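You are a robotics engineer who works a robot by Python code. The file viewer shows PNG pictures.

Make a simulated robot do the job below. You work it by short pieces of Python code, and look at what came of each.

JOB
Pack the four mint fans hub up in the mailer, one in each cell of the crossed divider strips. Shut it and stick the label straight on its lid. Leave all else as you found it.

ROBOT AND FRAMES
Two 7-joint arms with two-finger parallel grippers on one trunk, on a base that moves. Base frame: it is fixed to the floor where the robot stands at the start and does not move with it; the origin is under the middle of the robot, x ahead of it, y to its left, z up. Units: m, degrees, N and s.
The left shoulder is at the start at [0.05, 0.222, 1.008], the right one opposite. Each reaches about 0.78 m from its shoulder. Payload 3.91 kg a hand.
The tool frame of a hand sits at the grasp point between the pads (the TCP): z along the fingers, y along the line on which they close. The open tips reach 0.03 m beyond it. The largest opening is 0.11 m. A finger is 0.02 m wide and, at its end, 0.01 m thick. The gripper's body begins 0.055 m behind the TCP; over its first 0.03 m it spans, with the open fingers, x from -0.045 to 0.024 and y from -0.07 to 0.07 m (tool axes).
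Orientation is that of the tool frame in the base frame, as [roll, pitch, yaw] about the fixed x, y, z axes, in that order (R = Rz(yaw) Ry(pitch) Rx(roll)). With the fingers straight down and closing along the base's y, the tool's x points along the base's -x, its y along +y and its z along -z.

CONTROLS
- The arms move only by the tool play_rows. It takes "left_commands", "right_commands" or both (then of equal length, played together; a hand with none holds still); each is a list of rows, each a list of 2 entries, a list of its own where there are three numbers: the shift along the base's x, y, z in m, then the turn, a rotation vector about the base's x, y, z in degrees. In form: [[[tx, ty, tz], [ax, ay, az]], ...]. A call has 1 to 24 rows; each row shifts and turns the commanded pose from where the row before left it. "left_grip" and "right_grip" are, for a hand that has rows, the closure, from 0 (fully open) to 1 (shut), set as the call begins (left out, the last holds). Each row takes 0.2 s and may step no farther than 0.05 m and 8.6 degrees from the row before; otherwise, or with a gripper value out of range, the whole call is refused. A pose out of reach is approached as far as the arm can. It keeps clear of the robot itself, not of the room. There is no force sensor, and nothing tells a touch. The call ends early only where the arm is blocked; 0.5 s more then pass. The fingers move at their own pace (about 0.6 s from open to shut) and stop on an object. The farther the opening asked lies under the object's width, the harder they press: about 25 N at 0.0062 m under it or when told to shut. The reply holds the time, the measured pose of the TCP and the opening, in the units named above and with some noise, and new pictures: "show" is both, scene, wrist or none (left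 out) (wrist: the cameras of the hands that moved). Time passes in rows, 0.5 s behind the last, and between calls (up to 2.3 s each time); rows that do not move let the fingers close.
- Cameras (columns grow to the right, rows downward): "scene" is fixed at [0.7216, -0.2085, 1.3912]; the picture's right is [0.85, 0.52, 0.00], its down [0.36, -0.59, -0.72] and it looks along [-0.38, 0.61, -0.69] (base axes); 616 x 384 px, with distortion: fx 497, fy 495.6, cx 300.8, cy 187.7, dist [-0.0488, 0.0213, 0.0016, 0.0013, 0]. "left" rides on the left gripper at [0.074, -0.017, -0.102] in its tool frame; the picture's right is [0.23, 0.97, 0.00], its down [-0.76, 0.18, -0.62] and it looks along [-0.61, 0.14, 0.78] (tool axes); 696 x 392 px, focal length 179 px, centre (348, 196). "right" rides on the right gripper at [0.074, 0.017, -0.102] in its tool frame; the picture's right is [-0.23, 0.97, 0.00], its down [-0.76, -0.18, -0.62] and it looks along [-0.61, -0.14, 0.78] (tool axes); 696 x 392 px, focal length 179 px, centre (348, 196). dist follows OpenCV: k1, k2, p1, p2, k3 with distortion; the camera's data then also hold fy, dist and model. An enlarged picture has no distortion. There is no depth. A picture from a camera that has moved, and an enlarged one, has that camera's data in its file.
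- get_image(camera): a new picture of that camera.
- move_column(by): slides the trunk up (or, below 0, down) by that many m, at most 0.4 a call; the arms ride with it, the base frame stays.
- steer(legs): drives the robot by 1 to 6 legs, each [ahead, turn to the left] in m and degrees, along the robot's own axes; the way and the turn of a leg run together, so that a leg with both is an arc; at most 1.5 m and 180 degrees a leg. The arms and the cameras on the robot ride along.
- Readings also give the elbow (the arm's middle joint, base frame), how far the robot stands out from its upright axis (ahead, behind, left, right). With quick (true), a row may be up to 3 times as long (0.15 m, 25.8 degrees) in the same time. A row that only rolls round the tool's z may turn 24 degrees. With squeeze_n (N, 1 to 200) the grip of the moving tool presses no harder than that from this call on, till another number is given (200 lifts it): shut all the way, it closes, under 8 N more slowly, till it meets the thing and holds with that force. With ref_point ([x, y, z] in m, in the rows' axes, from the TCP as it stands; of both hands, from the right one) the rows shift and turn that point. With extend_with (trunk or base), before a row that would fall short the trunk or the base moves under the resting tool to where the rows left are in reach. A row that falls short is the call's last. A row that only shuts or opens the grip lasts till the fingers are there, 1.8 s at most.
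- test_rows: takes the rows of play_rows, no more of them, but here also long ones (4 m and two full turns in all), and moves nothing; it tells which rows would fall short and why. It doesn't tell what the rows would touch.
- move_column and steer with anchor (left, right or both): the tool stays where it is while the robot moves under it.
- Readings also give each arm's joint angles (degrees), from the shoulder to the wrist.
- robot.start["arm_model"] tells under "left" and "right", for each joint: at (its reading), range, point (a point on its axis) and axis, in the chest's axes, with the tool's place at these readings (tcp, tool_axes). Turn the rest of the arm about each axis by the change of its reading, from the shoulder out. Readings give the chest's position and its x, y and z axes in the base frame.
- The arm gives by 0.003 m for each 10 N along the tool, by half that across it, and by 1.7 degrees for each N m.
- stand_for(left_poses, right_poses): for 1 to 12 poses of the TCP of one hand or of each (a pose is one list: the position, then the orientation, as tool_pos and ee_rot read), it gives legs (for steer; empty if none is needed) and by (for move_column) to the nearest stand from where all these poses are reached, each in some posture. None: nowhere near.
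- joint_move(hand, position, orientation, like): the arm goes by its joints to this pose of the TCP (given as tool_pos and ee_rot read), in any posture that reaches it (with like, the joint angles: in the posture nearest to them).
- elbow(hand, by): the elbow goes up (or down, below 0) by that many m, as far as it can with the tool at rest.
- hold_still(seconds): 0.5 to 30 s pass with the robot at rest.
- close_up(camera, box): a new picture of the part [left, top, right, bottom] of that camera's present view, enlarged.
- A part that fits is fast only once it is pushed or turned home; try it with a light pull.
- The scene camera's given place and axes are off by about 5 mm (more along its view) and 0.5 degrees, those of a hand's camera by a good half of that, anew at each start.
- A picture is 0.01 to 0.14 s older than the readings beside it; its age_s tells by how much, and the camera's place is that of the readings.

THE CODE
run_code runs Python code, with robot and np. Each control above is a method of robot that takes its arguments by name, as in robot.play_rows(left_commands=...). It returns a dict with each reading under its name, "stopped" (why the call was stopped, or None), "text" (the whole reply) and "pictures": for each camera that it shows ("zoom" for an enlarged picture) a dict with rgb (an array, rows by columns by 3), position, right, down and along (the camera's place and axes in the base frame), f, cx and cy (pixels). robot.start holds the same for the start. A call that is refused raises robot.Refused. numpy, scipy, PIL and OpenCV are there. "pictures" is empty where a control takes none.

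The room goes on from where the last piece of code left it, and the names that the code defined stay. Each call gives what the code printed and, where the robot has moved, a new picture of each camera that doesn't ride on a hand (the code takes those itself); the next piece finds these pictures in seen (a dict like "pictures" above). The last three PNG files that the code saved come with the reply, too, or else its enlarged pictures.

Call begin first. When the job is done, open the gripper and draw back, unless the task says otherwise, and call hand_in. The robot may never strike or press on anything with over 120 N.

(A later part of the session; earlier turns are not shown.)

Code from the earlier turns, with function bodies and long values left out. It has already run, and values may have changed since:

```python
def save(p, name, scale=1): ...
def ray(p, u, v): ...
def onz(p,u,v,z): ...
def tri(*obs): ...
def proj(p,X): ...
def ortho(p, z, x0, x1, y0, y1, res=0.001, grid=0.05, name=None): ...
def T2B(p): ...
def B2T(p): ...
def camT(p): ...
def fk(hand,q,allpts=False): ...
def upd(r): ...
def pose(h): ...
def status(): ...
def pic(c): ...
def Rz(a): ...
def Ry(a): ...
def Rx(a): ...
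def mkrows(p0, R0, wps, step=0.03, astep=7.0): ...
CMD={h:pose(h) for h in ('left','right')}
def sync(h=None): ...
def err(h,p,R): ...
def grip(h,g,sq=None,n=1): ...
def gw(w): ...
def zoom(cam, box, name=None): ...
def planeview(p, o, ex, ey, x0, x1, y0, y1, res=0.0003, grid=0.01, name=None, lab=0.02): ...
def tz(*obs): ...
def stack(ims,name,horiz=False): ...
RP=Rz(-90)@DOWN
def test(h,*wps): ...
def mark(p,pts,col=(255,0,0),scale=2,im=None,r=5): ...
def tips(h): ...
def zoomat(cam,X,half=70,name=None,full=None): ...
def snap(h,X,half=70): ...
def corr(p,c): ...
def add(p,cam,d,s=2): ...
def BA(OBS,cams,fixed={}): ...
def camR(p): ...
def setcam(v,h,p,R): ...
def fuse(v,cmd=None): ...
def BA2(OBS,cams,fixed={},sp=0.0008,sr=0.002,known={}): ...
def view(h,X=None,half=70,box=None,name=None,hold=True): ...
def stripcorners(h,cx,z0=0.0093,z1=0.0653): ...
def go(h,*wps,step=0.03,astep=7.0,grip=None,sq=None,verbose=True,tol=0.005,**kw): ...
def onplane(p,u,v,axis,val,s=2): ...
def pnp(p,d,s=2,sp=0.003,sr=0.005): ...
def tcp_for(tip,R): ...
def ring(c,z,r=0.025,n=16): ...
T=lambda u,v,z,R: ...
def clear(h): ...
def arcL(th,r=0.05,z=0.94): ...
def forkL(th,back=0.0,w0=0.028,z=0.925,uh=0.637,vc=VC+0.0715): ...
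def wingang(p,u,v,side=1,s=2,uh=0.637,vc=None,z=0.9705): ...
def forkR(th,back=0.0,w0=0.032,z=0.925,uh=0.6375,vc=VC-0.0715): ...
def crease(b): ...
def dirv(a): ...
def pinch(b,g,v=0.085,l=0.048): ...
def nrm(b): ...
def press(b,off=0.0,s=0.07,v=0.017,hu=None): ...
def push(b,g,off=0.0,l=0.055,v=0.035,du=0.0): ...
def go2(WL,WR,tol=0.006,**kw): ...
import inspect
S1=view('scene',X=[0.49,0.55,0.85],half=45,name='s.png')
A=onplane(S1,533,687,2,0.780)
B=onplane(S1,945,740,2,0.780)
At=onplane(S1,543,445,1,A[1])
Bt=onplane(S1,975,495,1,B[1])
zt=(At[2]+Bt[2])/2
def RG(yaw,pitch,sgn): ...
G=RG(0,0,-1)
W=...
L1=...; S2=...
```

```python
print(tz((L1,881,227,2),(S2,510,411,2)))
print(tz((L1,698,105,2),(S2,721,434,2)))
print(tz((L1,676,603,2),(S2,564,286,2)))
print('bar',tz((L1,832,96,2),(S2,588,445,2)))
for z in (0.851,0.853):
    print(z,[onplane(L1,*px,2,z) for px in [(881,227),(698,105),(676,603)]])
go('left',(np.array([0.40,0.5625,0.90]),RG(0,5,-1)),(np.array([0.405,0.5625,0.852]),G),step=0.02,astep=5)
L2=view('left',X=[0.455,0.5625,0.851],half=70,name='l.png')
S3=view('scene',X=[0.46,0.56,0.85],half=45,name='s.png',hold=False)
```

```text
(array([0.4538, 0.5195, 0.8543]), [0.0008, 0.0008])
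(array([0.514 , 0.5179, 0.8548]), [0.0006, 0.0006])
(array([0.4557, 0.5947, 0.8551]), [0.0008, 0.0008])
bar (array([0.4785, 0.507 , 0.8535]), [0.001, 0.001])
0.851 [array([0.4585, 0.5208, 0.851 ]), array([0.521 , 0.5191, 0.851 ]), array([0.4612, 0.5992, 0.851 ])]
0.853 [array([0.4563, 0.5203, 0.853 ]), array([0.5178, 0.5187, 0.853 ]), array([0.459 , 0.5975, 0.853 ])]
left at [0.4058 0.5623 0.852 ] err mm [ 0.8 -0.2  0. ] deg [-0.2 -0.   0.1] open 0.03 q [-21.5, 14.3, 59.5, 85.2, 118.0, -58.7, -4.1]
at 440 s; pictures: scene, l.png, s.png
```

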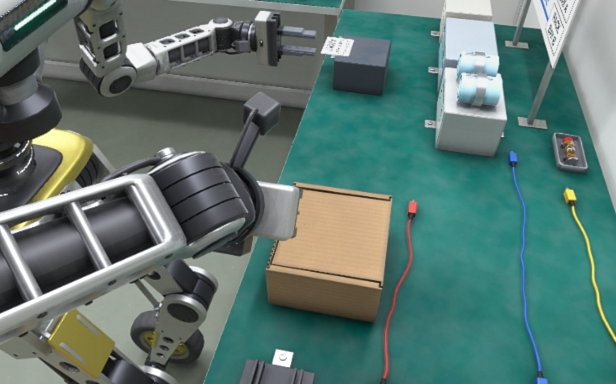

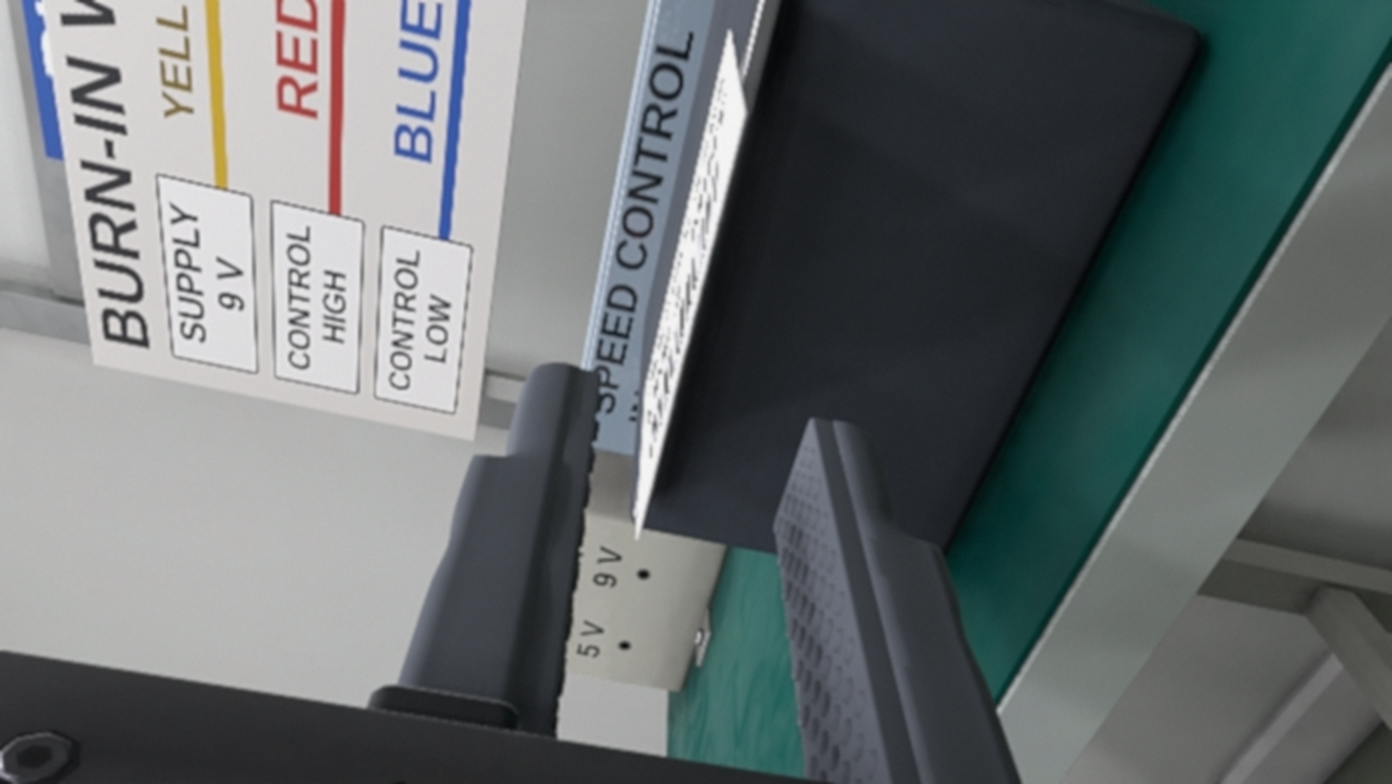

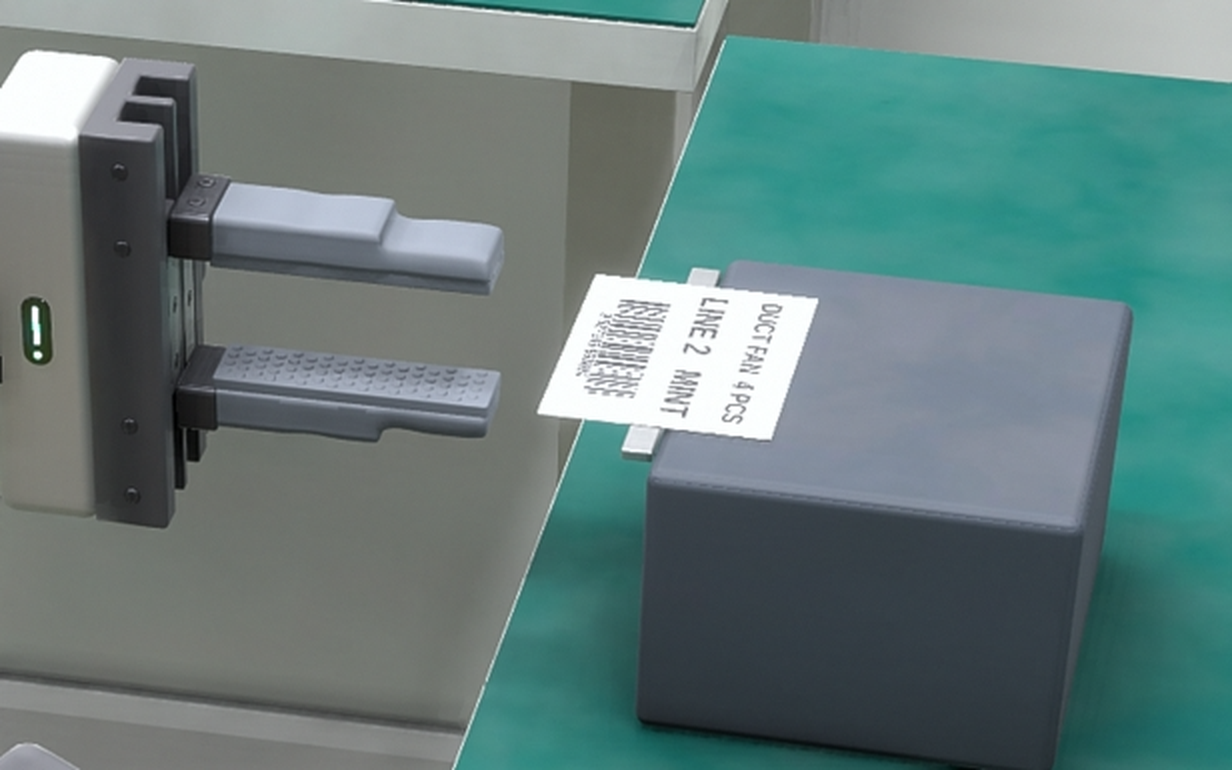

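```python
print(tz((L1,881,227,2),(L2,746,112,2)),tz((L1,881,227,2),(L2,746,112,2),(S3,538,413,2)))
print(tz((L1,698,105,2),(L2,729,29,2)),tz((L1,698,105,2),(L2,729,29,2),(S3,771,439,2)))
print(tz((L1,676,603,2),(L2,638,540,2)),tz((L1,676,603,2),(L2,638,540,2),(S3,597,274,2)))
P=[onplane(S3,*px,2,0.855) for px in [(538,413),(771,439),(818,298),(597,274)]]
print(np.array(P))
for i in range(4):
    d=P[(i+1)%4]-P[i]; print(np.linalg.norm(d),np.degrees(np.arctan2(d[1],d[0])))
mark(L2,tips('left')).save('l.png'); mark(S3,tips('left')).save('s.png')
```

```text
(array([0.4548, 0.5198, 0.8544]), [0.0001, 0.0001]) (array([0.4541, 0.5195, 0.8543]), [0.0006, 0.0002, 0.0008])
(array([0.5146, 0.5183, 0.8551]), [0.0001, 0.0001]) (array([0.514 , 0.518 , 0.8549]), [0.0005, 0.0004, 0.0008])
(array([0.4577, 0.5964, 0.8542]), [0.0, 0.0]) (array([0.456 , 0.5951, 0.8547]), [0.0009, 0.0003, 0.0007])
[[0.4542 0.5169 0.855 ]
 [0.5139 0.5163 0.855 ]
 [0.5153 0.5924 0.855 ]
 [0.4558 0.5934 0.855 ]]
0.05974979311187237 -0.6381874713263617
0.07610770360438915 89.00368765019653
0.059473628280125285 179.03429682298545
0.07644988674423796 -91.20241764499548
at 440 s; pictures: l.png, s.png
```

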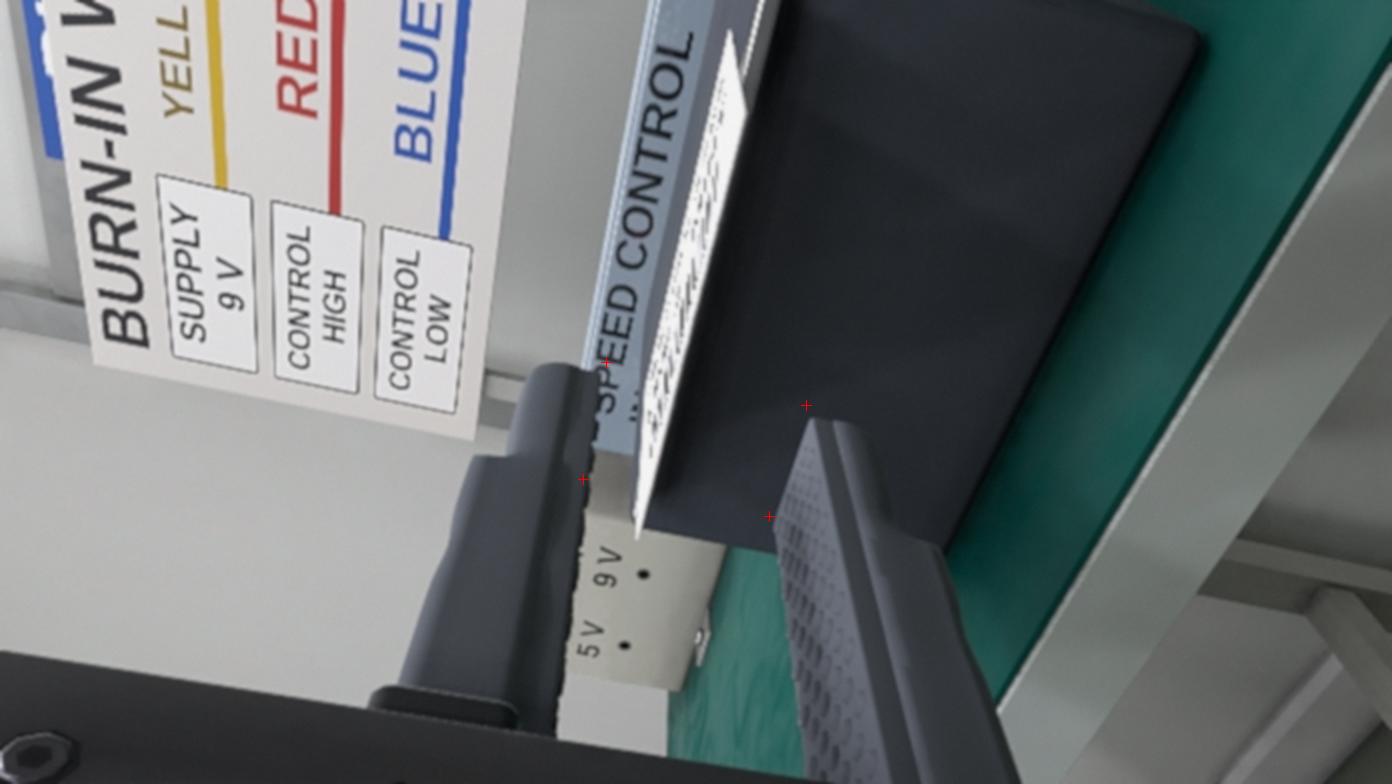

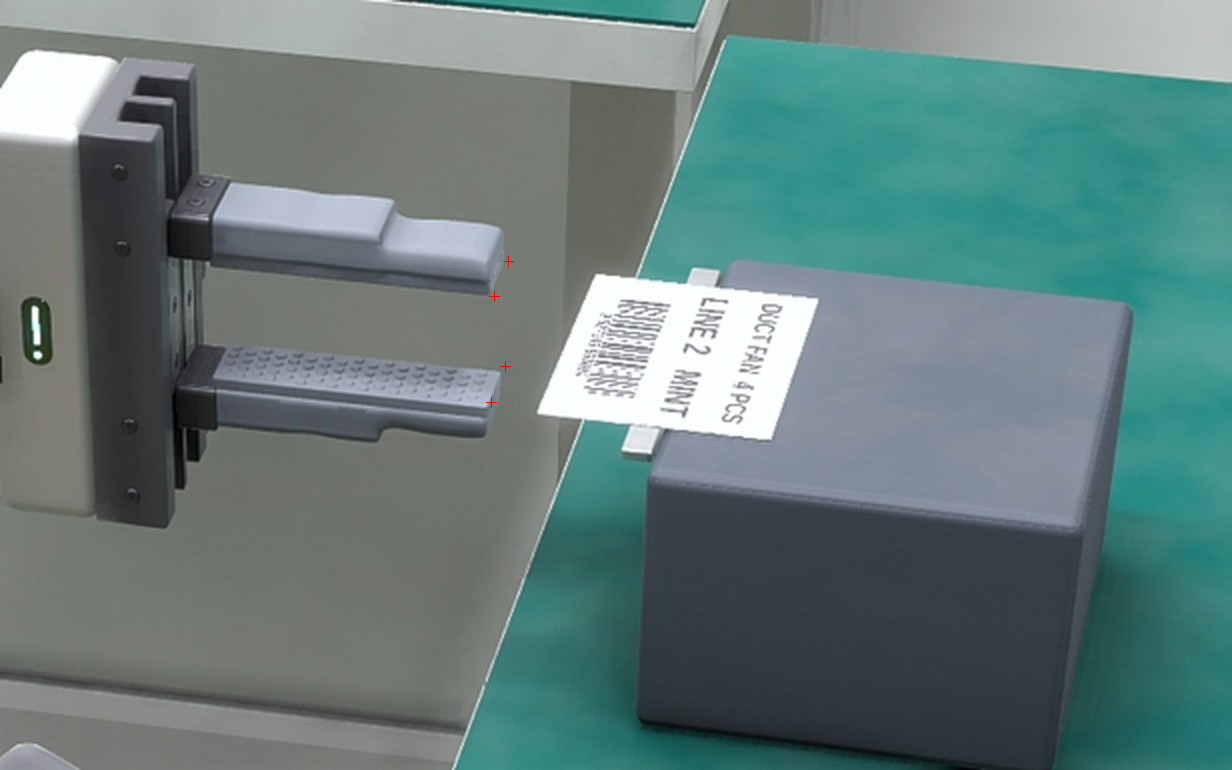

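```python
G=RG(-1.1,0,-1)
go('left',(np.array([0.415,0.5575,0.8543]),G),(np.array([0.4395,0.5572,0.8543]),G),step=0.008,astep=5)
grip('left',gw(0.008),n=3)
L3=view('left',X=[0.465,0.557,0.8545],half=45,name='l.png')
S4=view('scene',X=[0.47,0.557,0.85],half=35,name='s.png',hold=False)
print(pose('left'))
```

```text
left at [0.4408 0.5569 0.8555] err mm [ 1.3 -0.3  1.2] deg [-0.2  0.2  0.2] open 0.03 q [-18.2, 15.9, 55.9, 84.9, 115.2, -55.9, -2.6]
left opening 0.008
(array([0.4408, 0.557 , 0.8555]), array([[-0.0157, -0.0035,  0.9999],
       [-0.9999, -0.0034, -0.0157],
       [ 0.0035, -1.    , -0.0035]]))
at 443 s; pictures: scene, l.png, s.png
```

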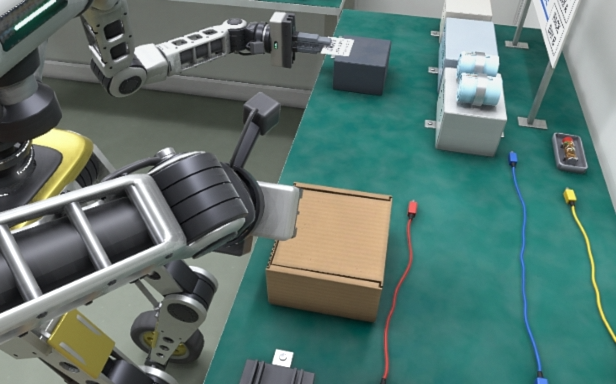

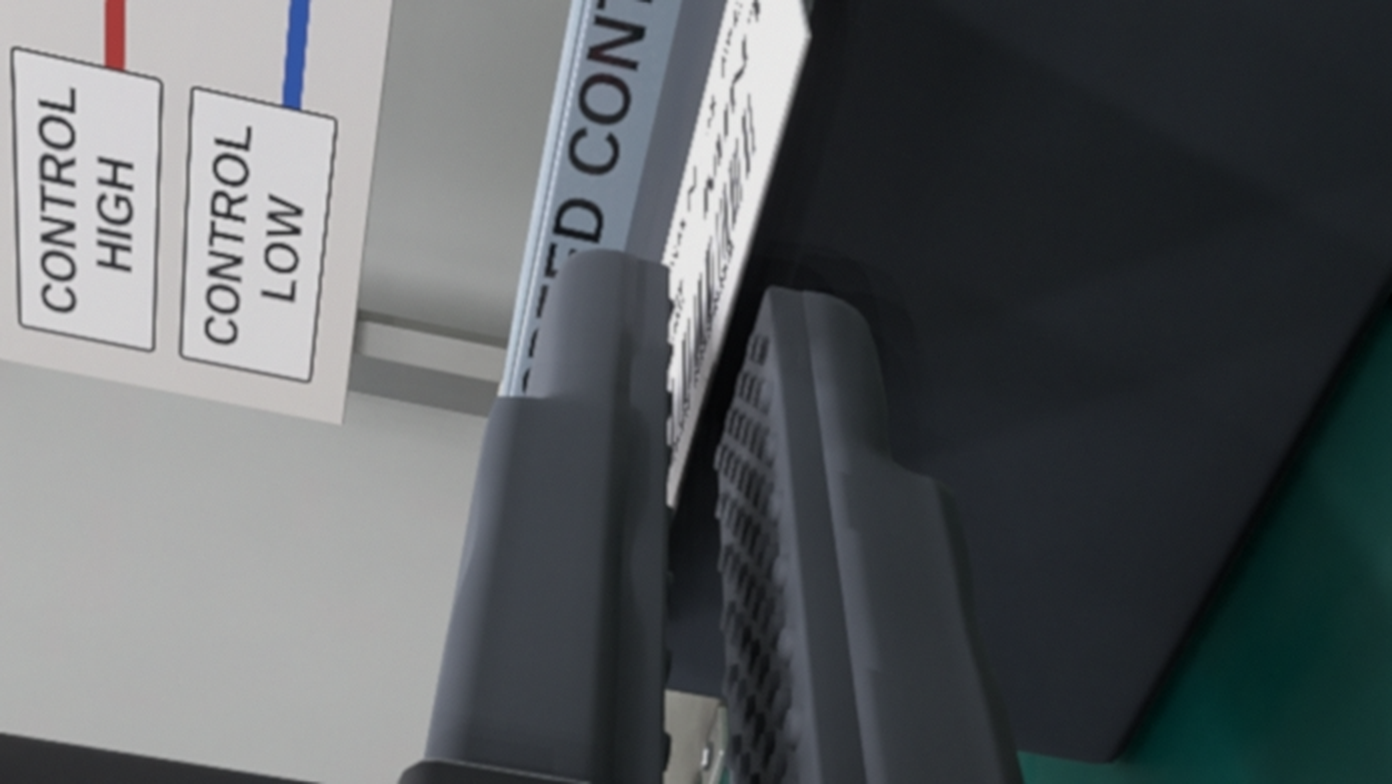

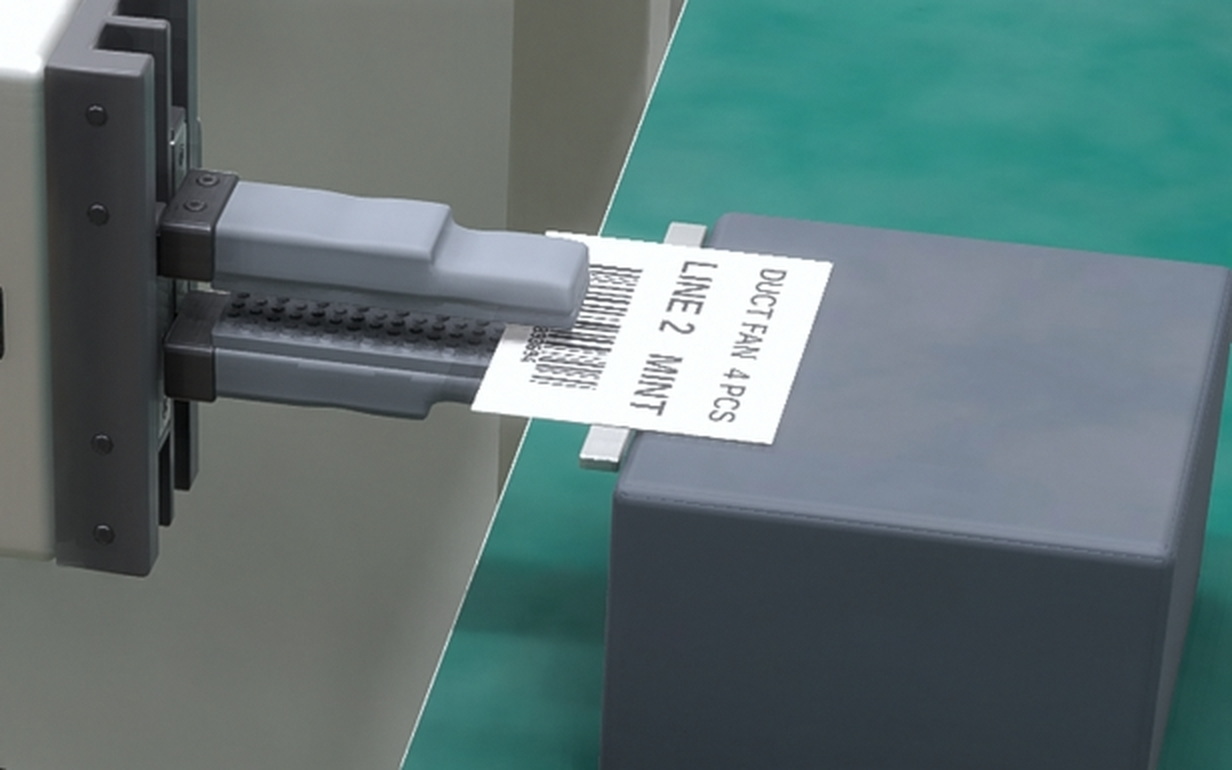

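```python
grip('left',1.0,sq=20,n=4)
S5=view('scene',X=[0.47,0.557,0.85],half=35,name='s0.png')
p,R=CMD['left']
go('left',(p+[-0.008,0,0.003],R),step=0.002)
L4=view('left',X=[0.465,0.557,0.8545],half=60,name='l.png')
S6=view('scene',X=[0.47,0.557,0.85],half=35,name='s.png',hold=False)
```

```text
left opening 0.0004
left at [0.4329 0.5569 0.8579] err mm [ 1.4 -0.3  0.6] deg [-0.2  0.2  0.1] open 0.0004 q [-19.2, 15.6, 56.7, 85.6, 115.6, -56.4, -2.3]
at 447 s; pictures: scene, s0.png, l.png, s.png
```

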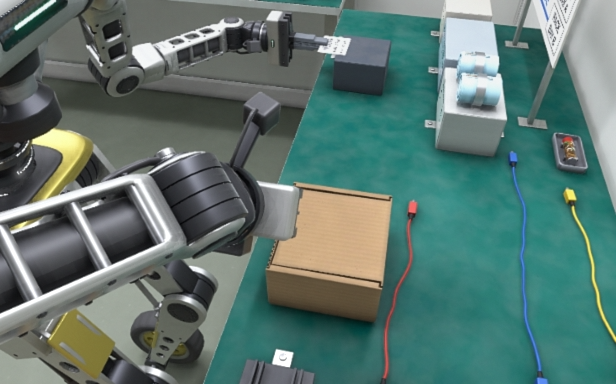

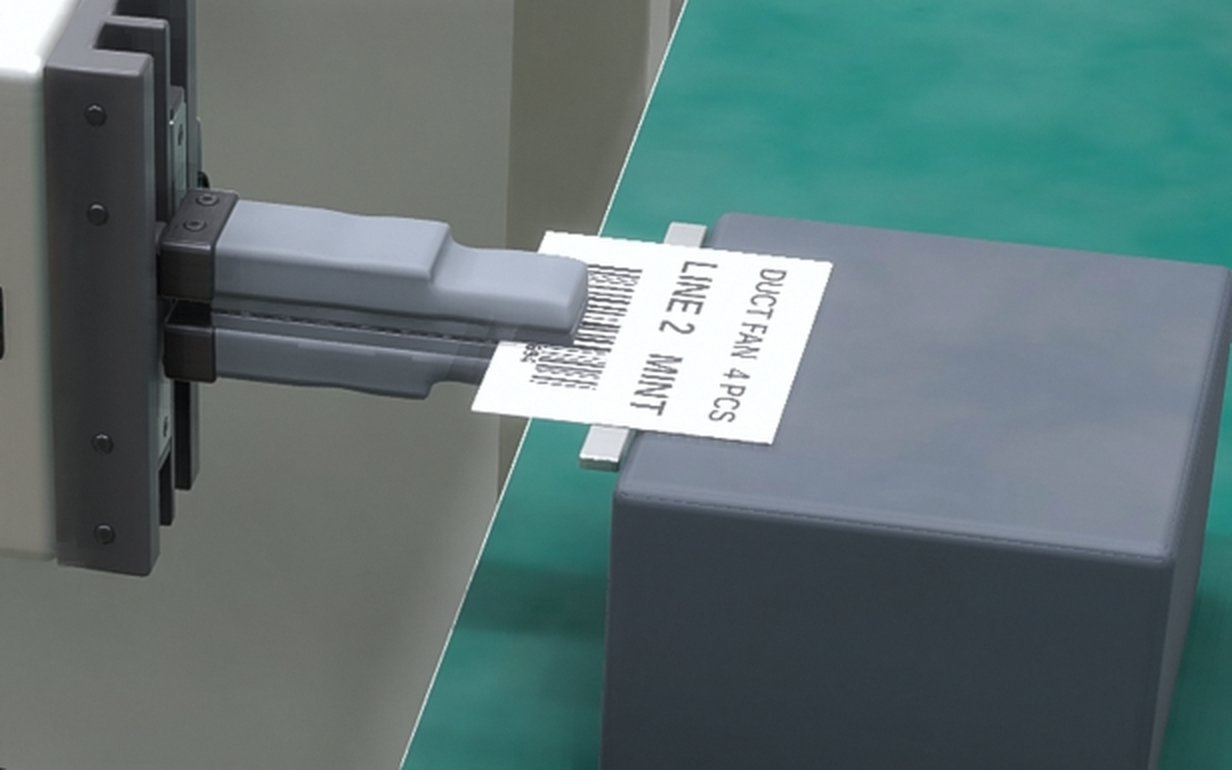

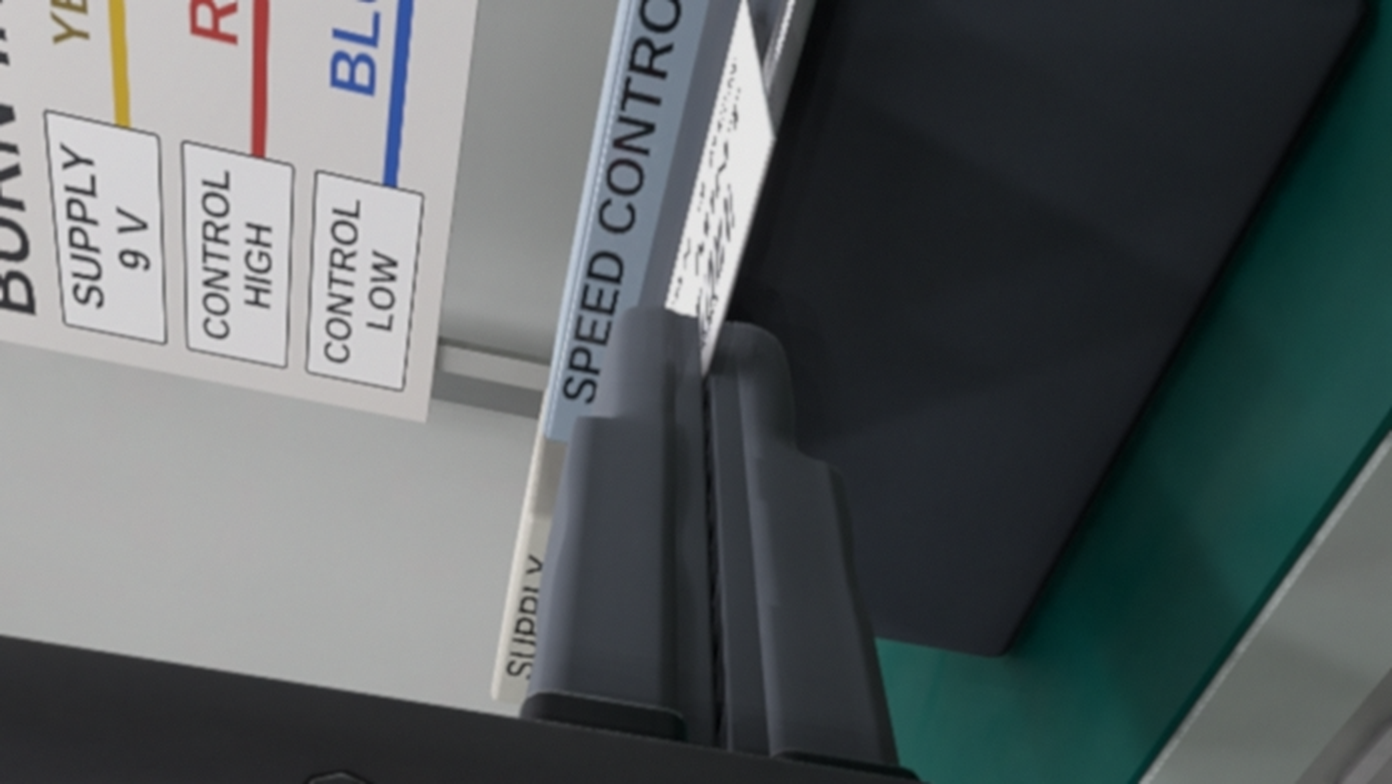

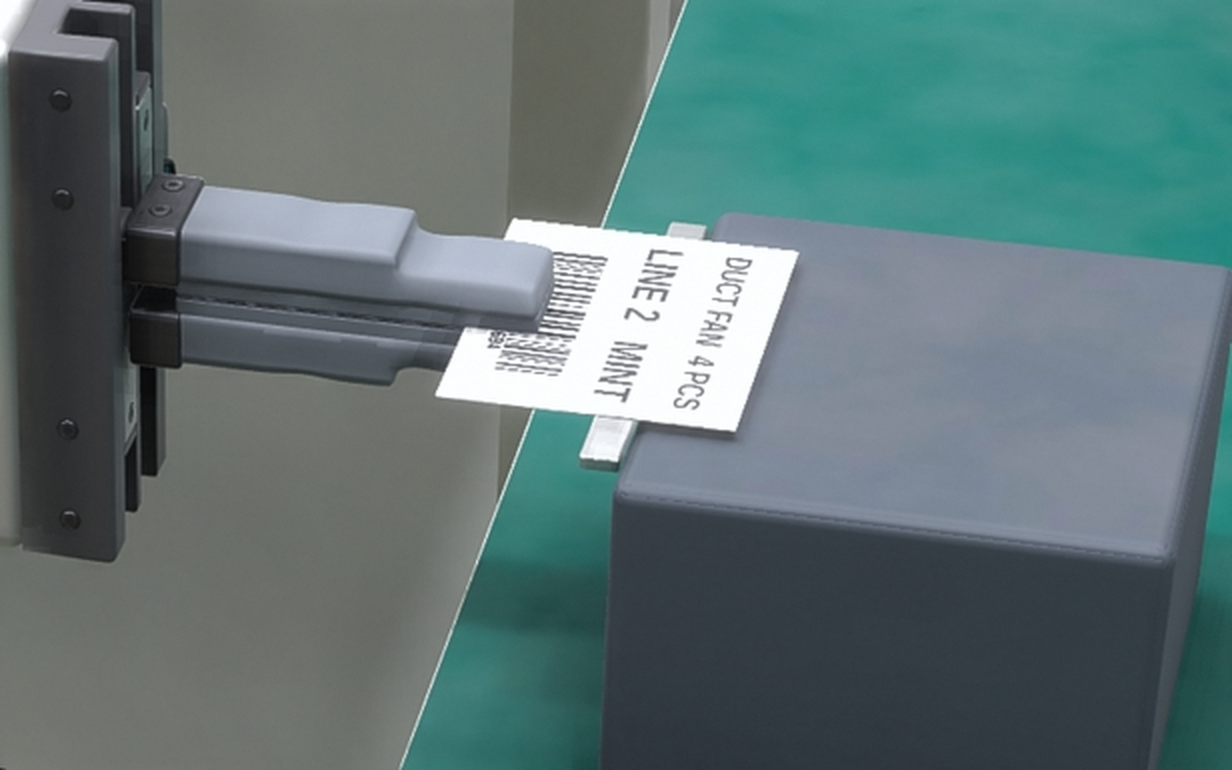

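```python
p,R=CMD['left']
go('left',(p+[-0.025,0,0.008],R),(p+[-0.035,0,0.04],R),step=0.008)
p,R=CMD['left']
L5=view('left',X=p+0.04*R[:,2],half=60,name='l.png')
S7=view('scene',X=p+0.04*R[:,2],half=35,name='s.png',hold=False)
```

```text
left at [0.398  0.5566 0.8984] err mm [ 1.5 -0.6  1.1] deg [-0.2  0.2  0.1] open 0.0004 q [-26.7, 15.1, 60.8, 94.6, 118.1, -56.2, 4.0]
at 450 s; pictures: scene, l.png, s.png
```

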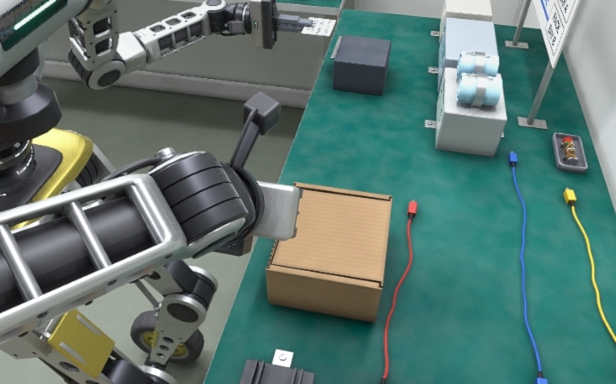

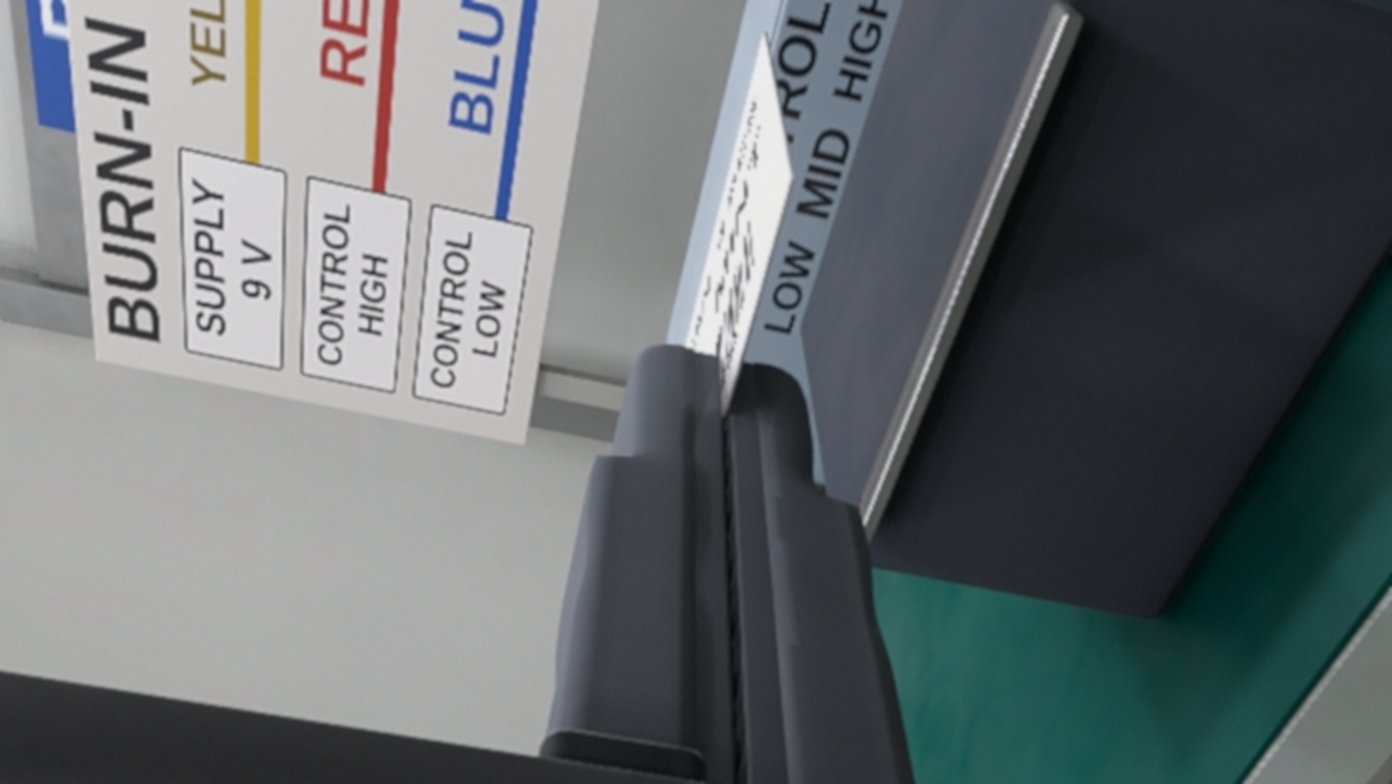

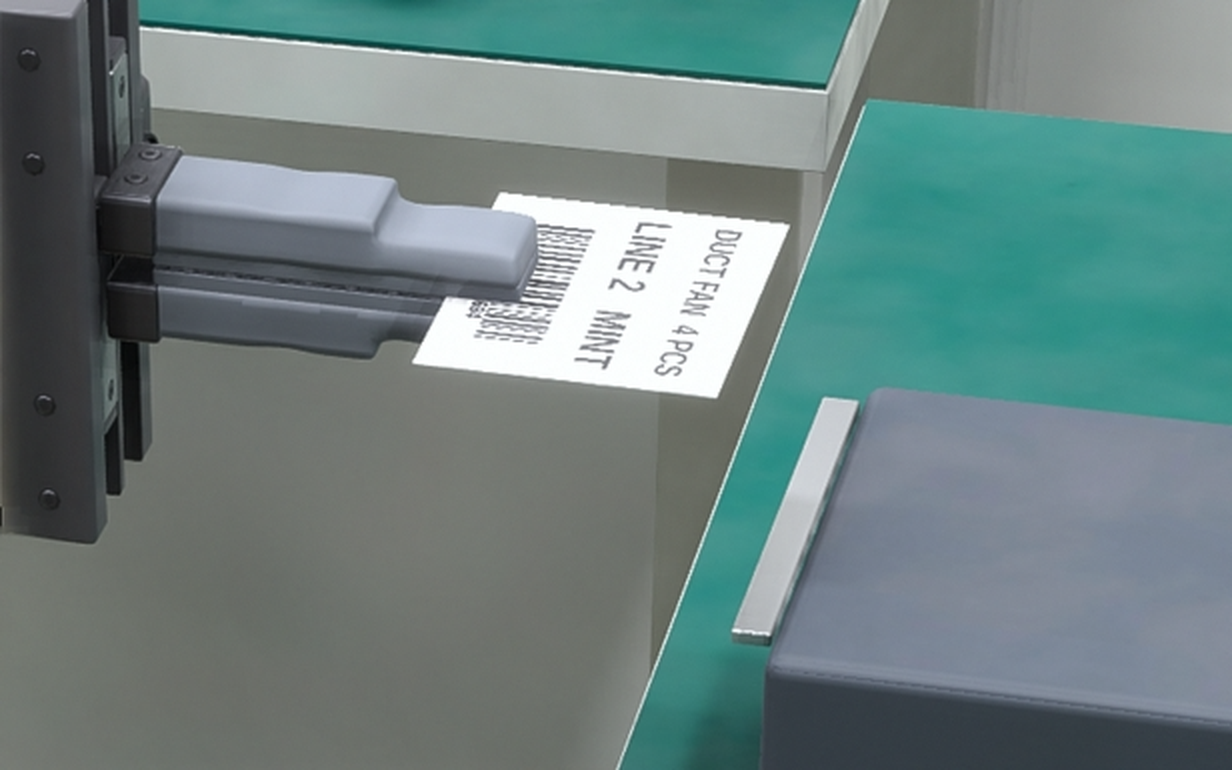

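```python
r=upd(robot.steer(legs=[[-0.12,0]])); print(r['text'][:300]); upd(robot.hold_still(seconds=0.5)); sync(); status()
for pit in (14,20,30):
    test('left',(np.array([0.42,0.40,0.97]),RG(0,10,-1)),(np.array([0.50,0.15,0.96]),RG(0,pit,-1)),(np.array([0.52,0.021,0.93]),RG(0,pit,-1)),(np.array([0.524,0.021,0.878]),RG(0,pit,-1)),(np.array([0.48,0.021,0.89]),RG(0,pit,-1)))
test('right',press(0,0.05,s=0.05,v=0.021),press(0,0.0,s=0.05,v=0.021))
```

```text
time: 451.4
left_tool_pos: [0.0799, 0.6164, 0.8981]
left_ee_rot: [-90.1, -0.2, -71.9]
left_opening: 0.0004
left_joint angles: [-26.7, 15.1, 60.8, 94.5, 118.1, -56.2, 3.9]
left_elbow: [-0.1675, 0.2765, 0.9021]
right_tool_pos: [0.3785, 0.0455, 1.0018]
right_ee_rot: [-179.6, -45.2, 108.5]
right_opening
left p [0.2768 0.5564 0.898 ] x [-0.017 -1.     0.003] z [ 1.    -0.017 -0.002] open 0.0004 q [-26.7, 15.1, 60.8, 94.5, 118.1, -56.2, 3.9] elb [-0.0676  0.3163  0.8996]
right p [ 0.3722 -0.0809  1.0015] x [0.006 0.703 0.711] z [-0.001  0.711 -0.703] open 0.0001 q [114.8, 52.8, -124.0, 120.8, -48.5, 34.2, -50.2] elb [ 0.2295 -0.4502  1.2285]
t 451.9 base [-0.0018, -0.0018, 18.8] chest [-0.001   0.      1.1574] travel [-0.4, 0.083] out [0.43, 0.293, 0.603, 0.519]
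left 5 rows: every row is in reach
left 5 rows: every row is in reach
left 5 rows: every row is in reach
right 2 rows: every row is in reach
at 452 s; pictures: scene
```

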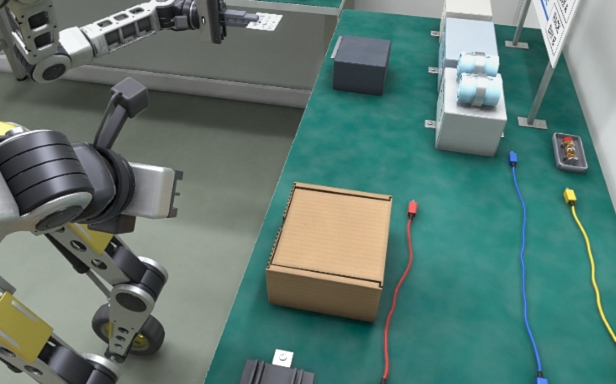

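```python
SB=view('scene',X=[0.565,0.021,0.85],half=85,name='s.png')
planeview(SB,[0,0,0.861],[0,-1,0],[1,0,0],-0.12,0.08,0.47,0.66,res=0.0002,name='p.png')
for db in (0.04,0.07,0.10):
    o=np.array([db,0,0]); print('base fwd',db)
    pit=16
    test('left',(np.array([0.42,0.40,0.97])-o,RG(0,10,-1)),(np.array([0.50,0.15,0.96])-o,RG(0,pit,-1)),(np.array([0.52,0.021,0.93])-o,RG(0,pit,-1)),(np.array([0.524,0.021,0.878])-o,RG(0,pit,-1)),(np.array([0.48,0.021,0.89])-o,RG(0,pit,-1)))
    for a in (0,20):
        R=Rx(a)@RP
        test('right',T(0.55-db,-0.05,0.95,R),T(0.605-db,0.021,0.90,R),T(0.605-db,0.021,0.86,R))
```

```text
base fwd 0.04
left 5 rows: every row is in reach
right 3 rows: every row is in reach
right 3 rows: every row is in reach
base fwd 0.07
left 5 rows: every row is in reach
right 3 rows: every row is in reach
right 3 rows: every row is in reach
base fwd 0.1
left 5 rows: left hand would fall short: row 2, 3 (row 2: joint 4 at its end (1 is at the shoulder); short by 0.196 m and 5.0 degrees; another posture of the arm reaches the last pose; with extend_with the robot looks for a place from which the rows are in reach)
right 3 rows: every row is in reach
right 3 rows: every row is in reach
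at 452 s; pictures: scene, s.png, p.png
```

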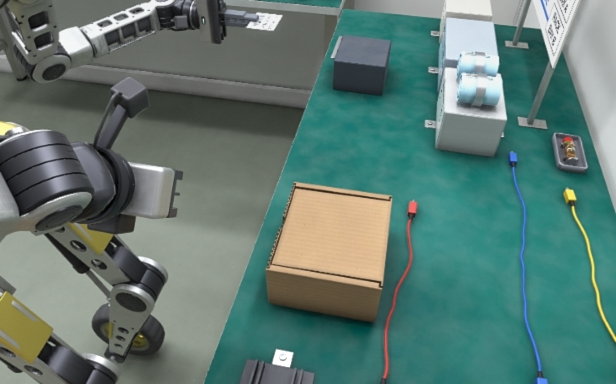

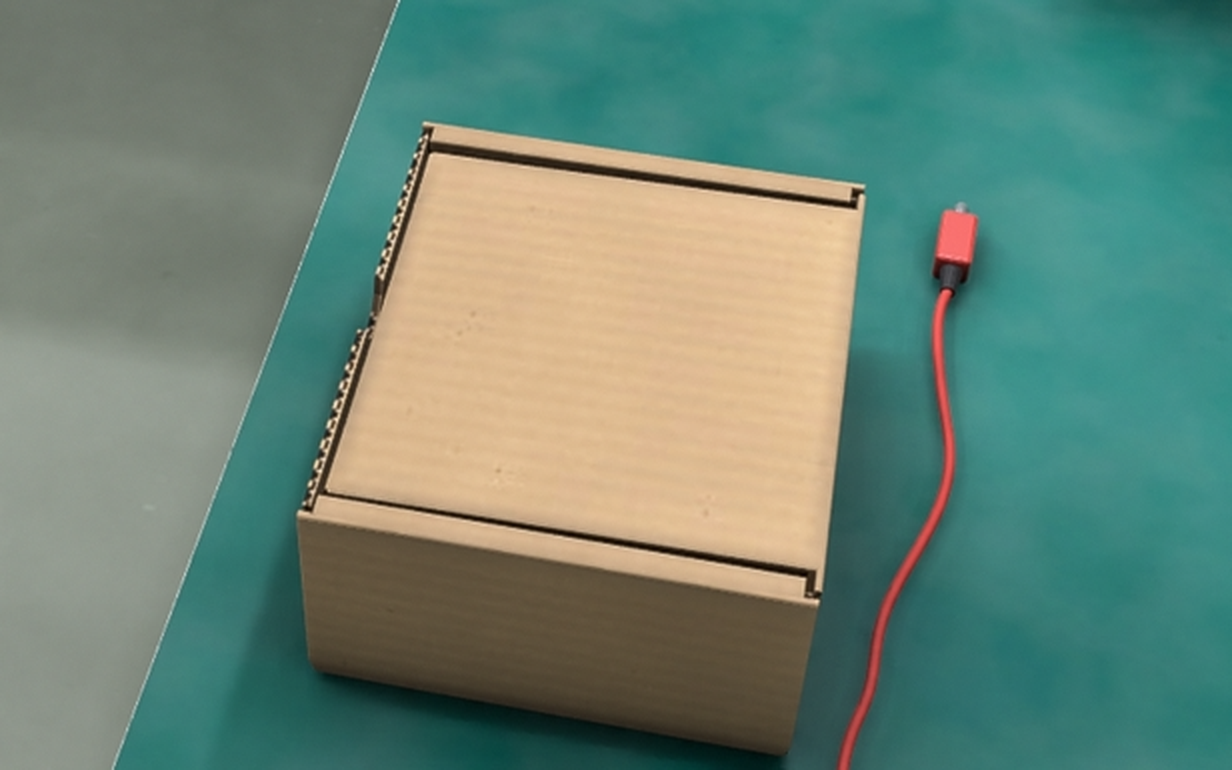

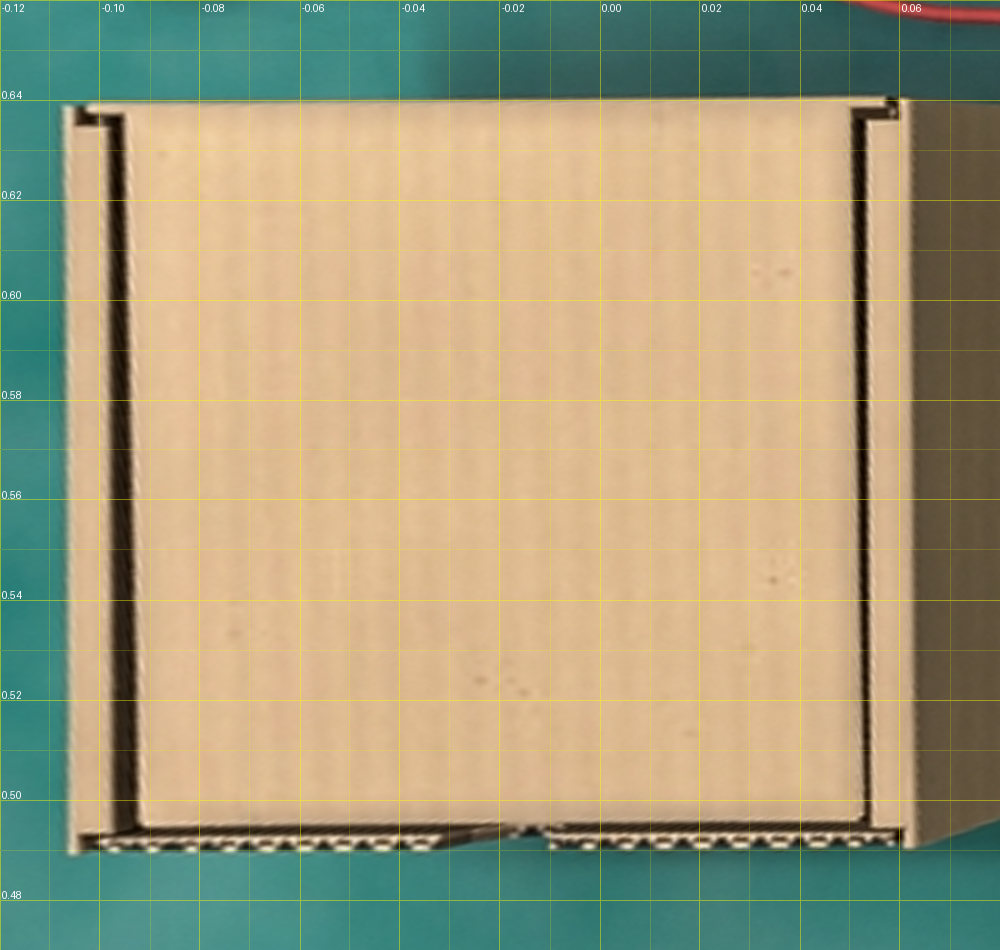

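```python
r=upd(robot.steer(legs=[[0.035,0]])); upd(robot.hold_still(seconds=0.5)); sync(); status()
RV=Rx(20)@RP
go('right',T(0.50,-0.10,1.0,RV),T(0.60,-0.08,0.98,RV))
YAW=0.45
def lab(pit,dz=0.0,du=0.0,dv=0.0,yaw=None):
    R=RG(YAW if yaw is None else yaw,pit,-1)
    far=np.array([0.597+du,0.0215+dv,0.8605+dz])
    return (far-0.0755*R[:,2],R)
W=[(np.array([0.42,0.40,0.97]),RG(0,10,-1)),(np.array([0.50,0.15,0.96]),RG(0,16,-1)),lab(16,0.05),lab(16,0.025)]
if test('left',*W):
    go('left',*W,step=0.025,astep=5)
    p,R=CMD['left']
    L6=view('left',X=p+0.045*R[:,2],half=70,name='l.png')
    R6=view('right',X=p+0.045*R[:,2],half=70,name='r.png',hold=False)
    S8=view('scene',X=p+0.045*R[:,2],half=70,name='s.png',hold=False)
```

```text
left p [0.3129 0.5565 0.8974] x [-0.017 -1.     0.003] z [ 1.    -0.017 -0.002] open 0.0004 q [-26.7, 15.1, 60.8, 94.5, 118.1, -56.2, 3.9] elb [-0.0314  0.3188  0.9006]
right p [ 0.4075 -0.0812  1.0027] x [0.009 0.705 0.71 ] z [ 0.003  0.71  -0.705] open 0.0001 q [114.8, 52.8, -124.0, 120.8, -48.5, 34.2, -50.2] elb [ 0.262  -0.4495  1.2314]
t 454.1 base [0.0327, 0.0138, 19.2] chest [ 0.0347 -0.0008  1.1572] travel [-0.4, 0.083] out [0.429, 0.293, 0.603, 0.519]
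right at [ 0.5996 -0.0898  1.0088] err mm [-0.4  0.4  0.6] deg [-0.1  0.3  0.3] open 0.0001 q [108.3, 19.5, -120.1, 62.7, -45.7, 67.4, -59.8]
left 4 rows: every row is in reach
left at [0.5216 0.0209 0.9072] err mm [-2.8 -0.1  0.9] deg [-0.1 -0.   0.2] open 0.0004 q [19.7, 9.9, -54.8, 106.6, 139.2, 69.2, -28.0]
at 464 s; pictures: scene, l.png, r.png, s.png
```

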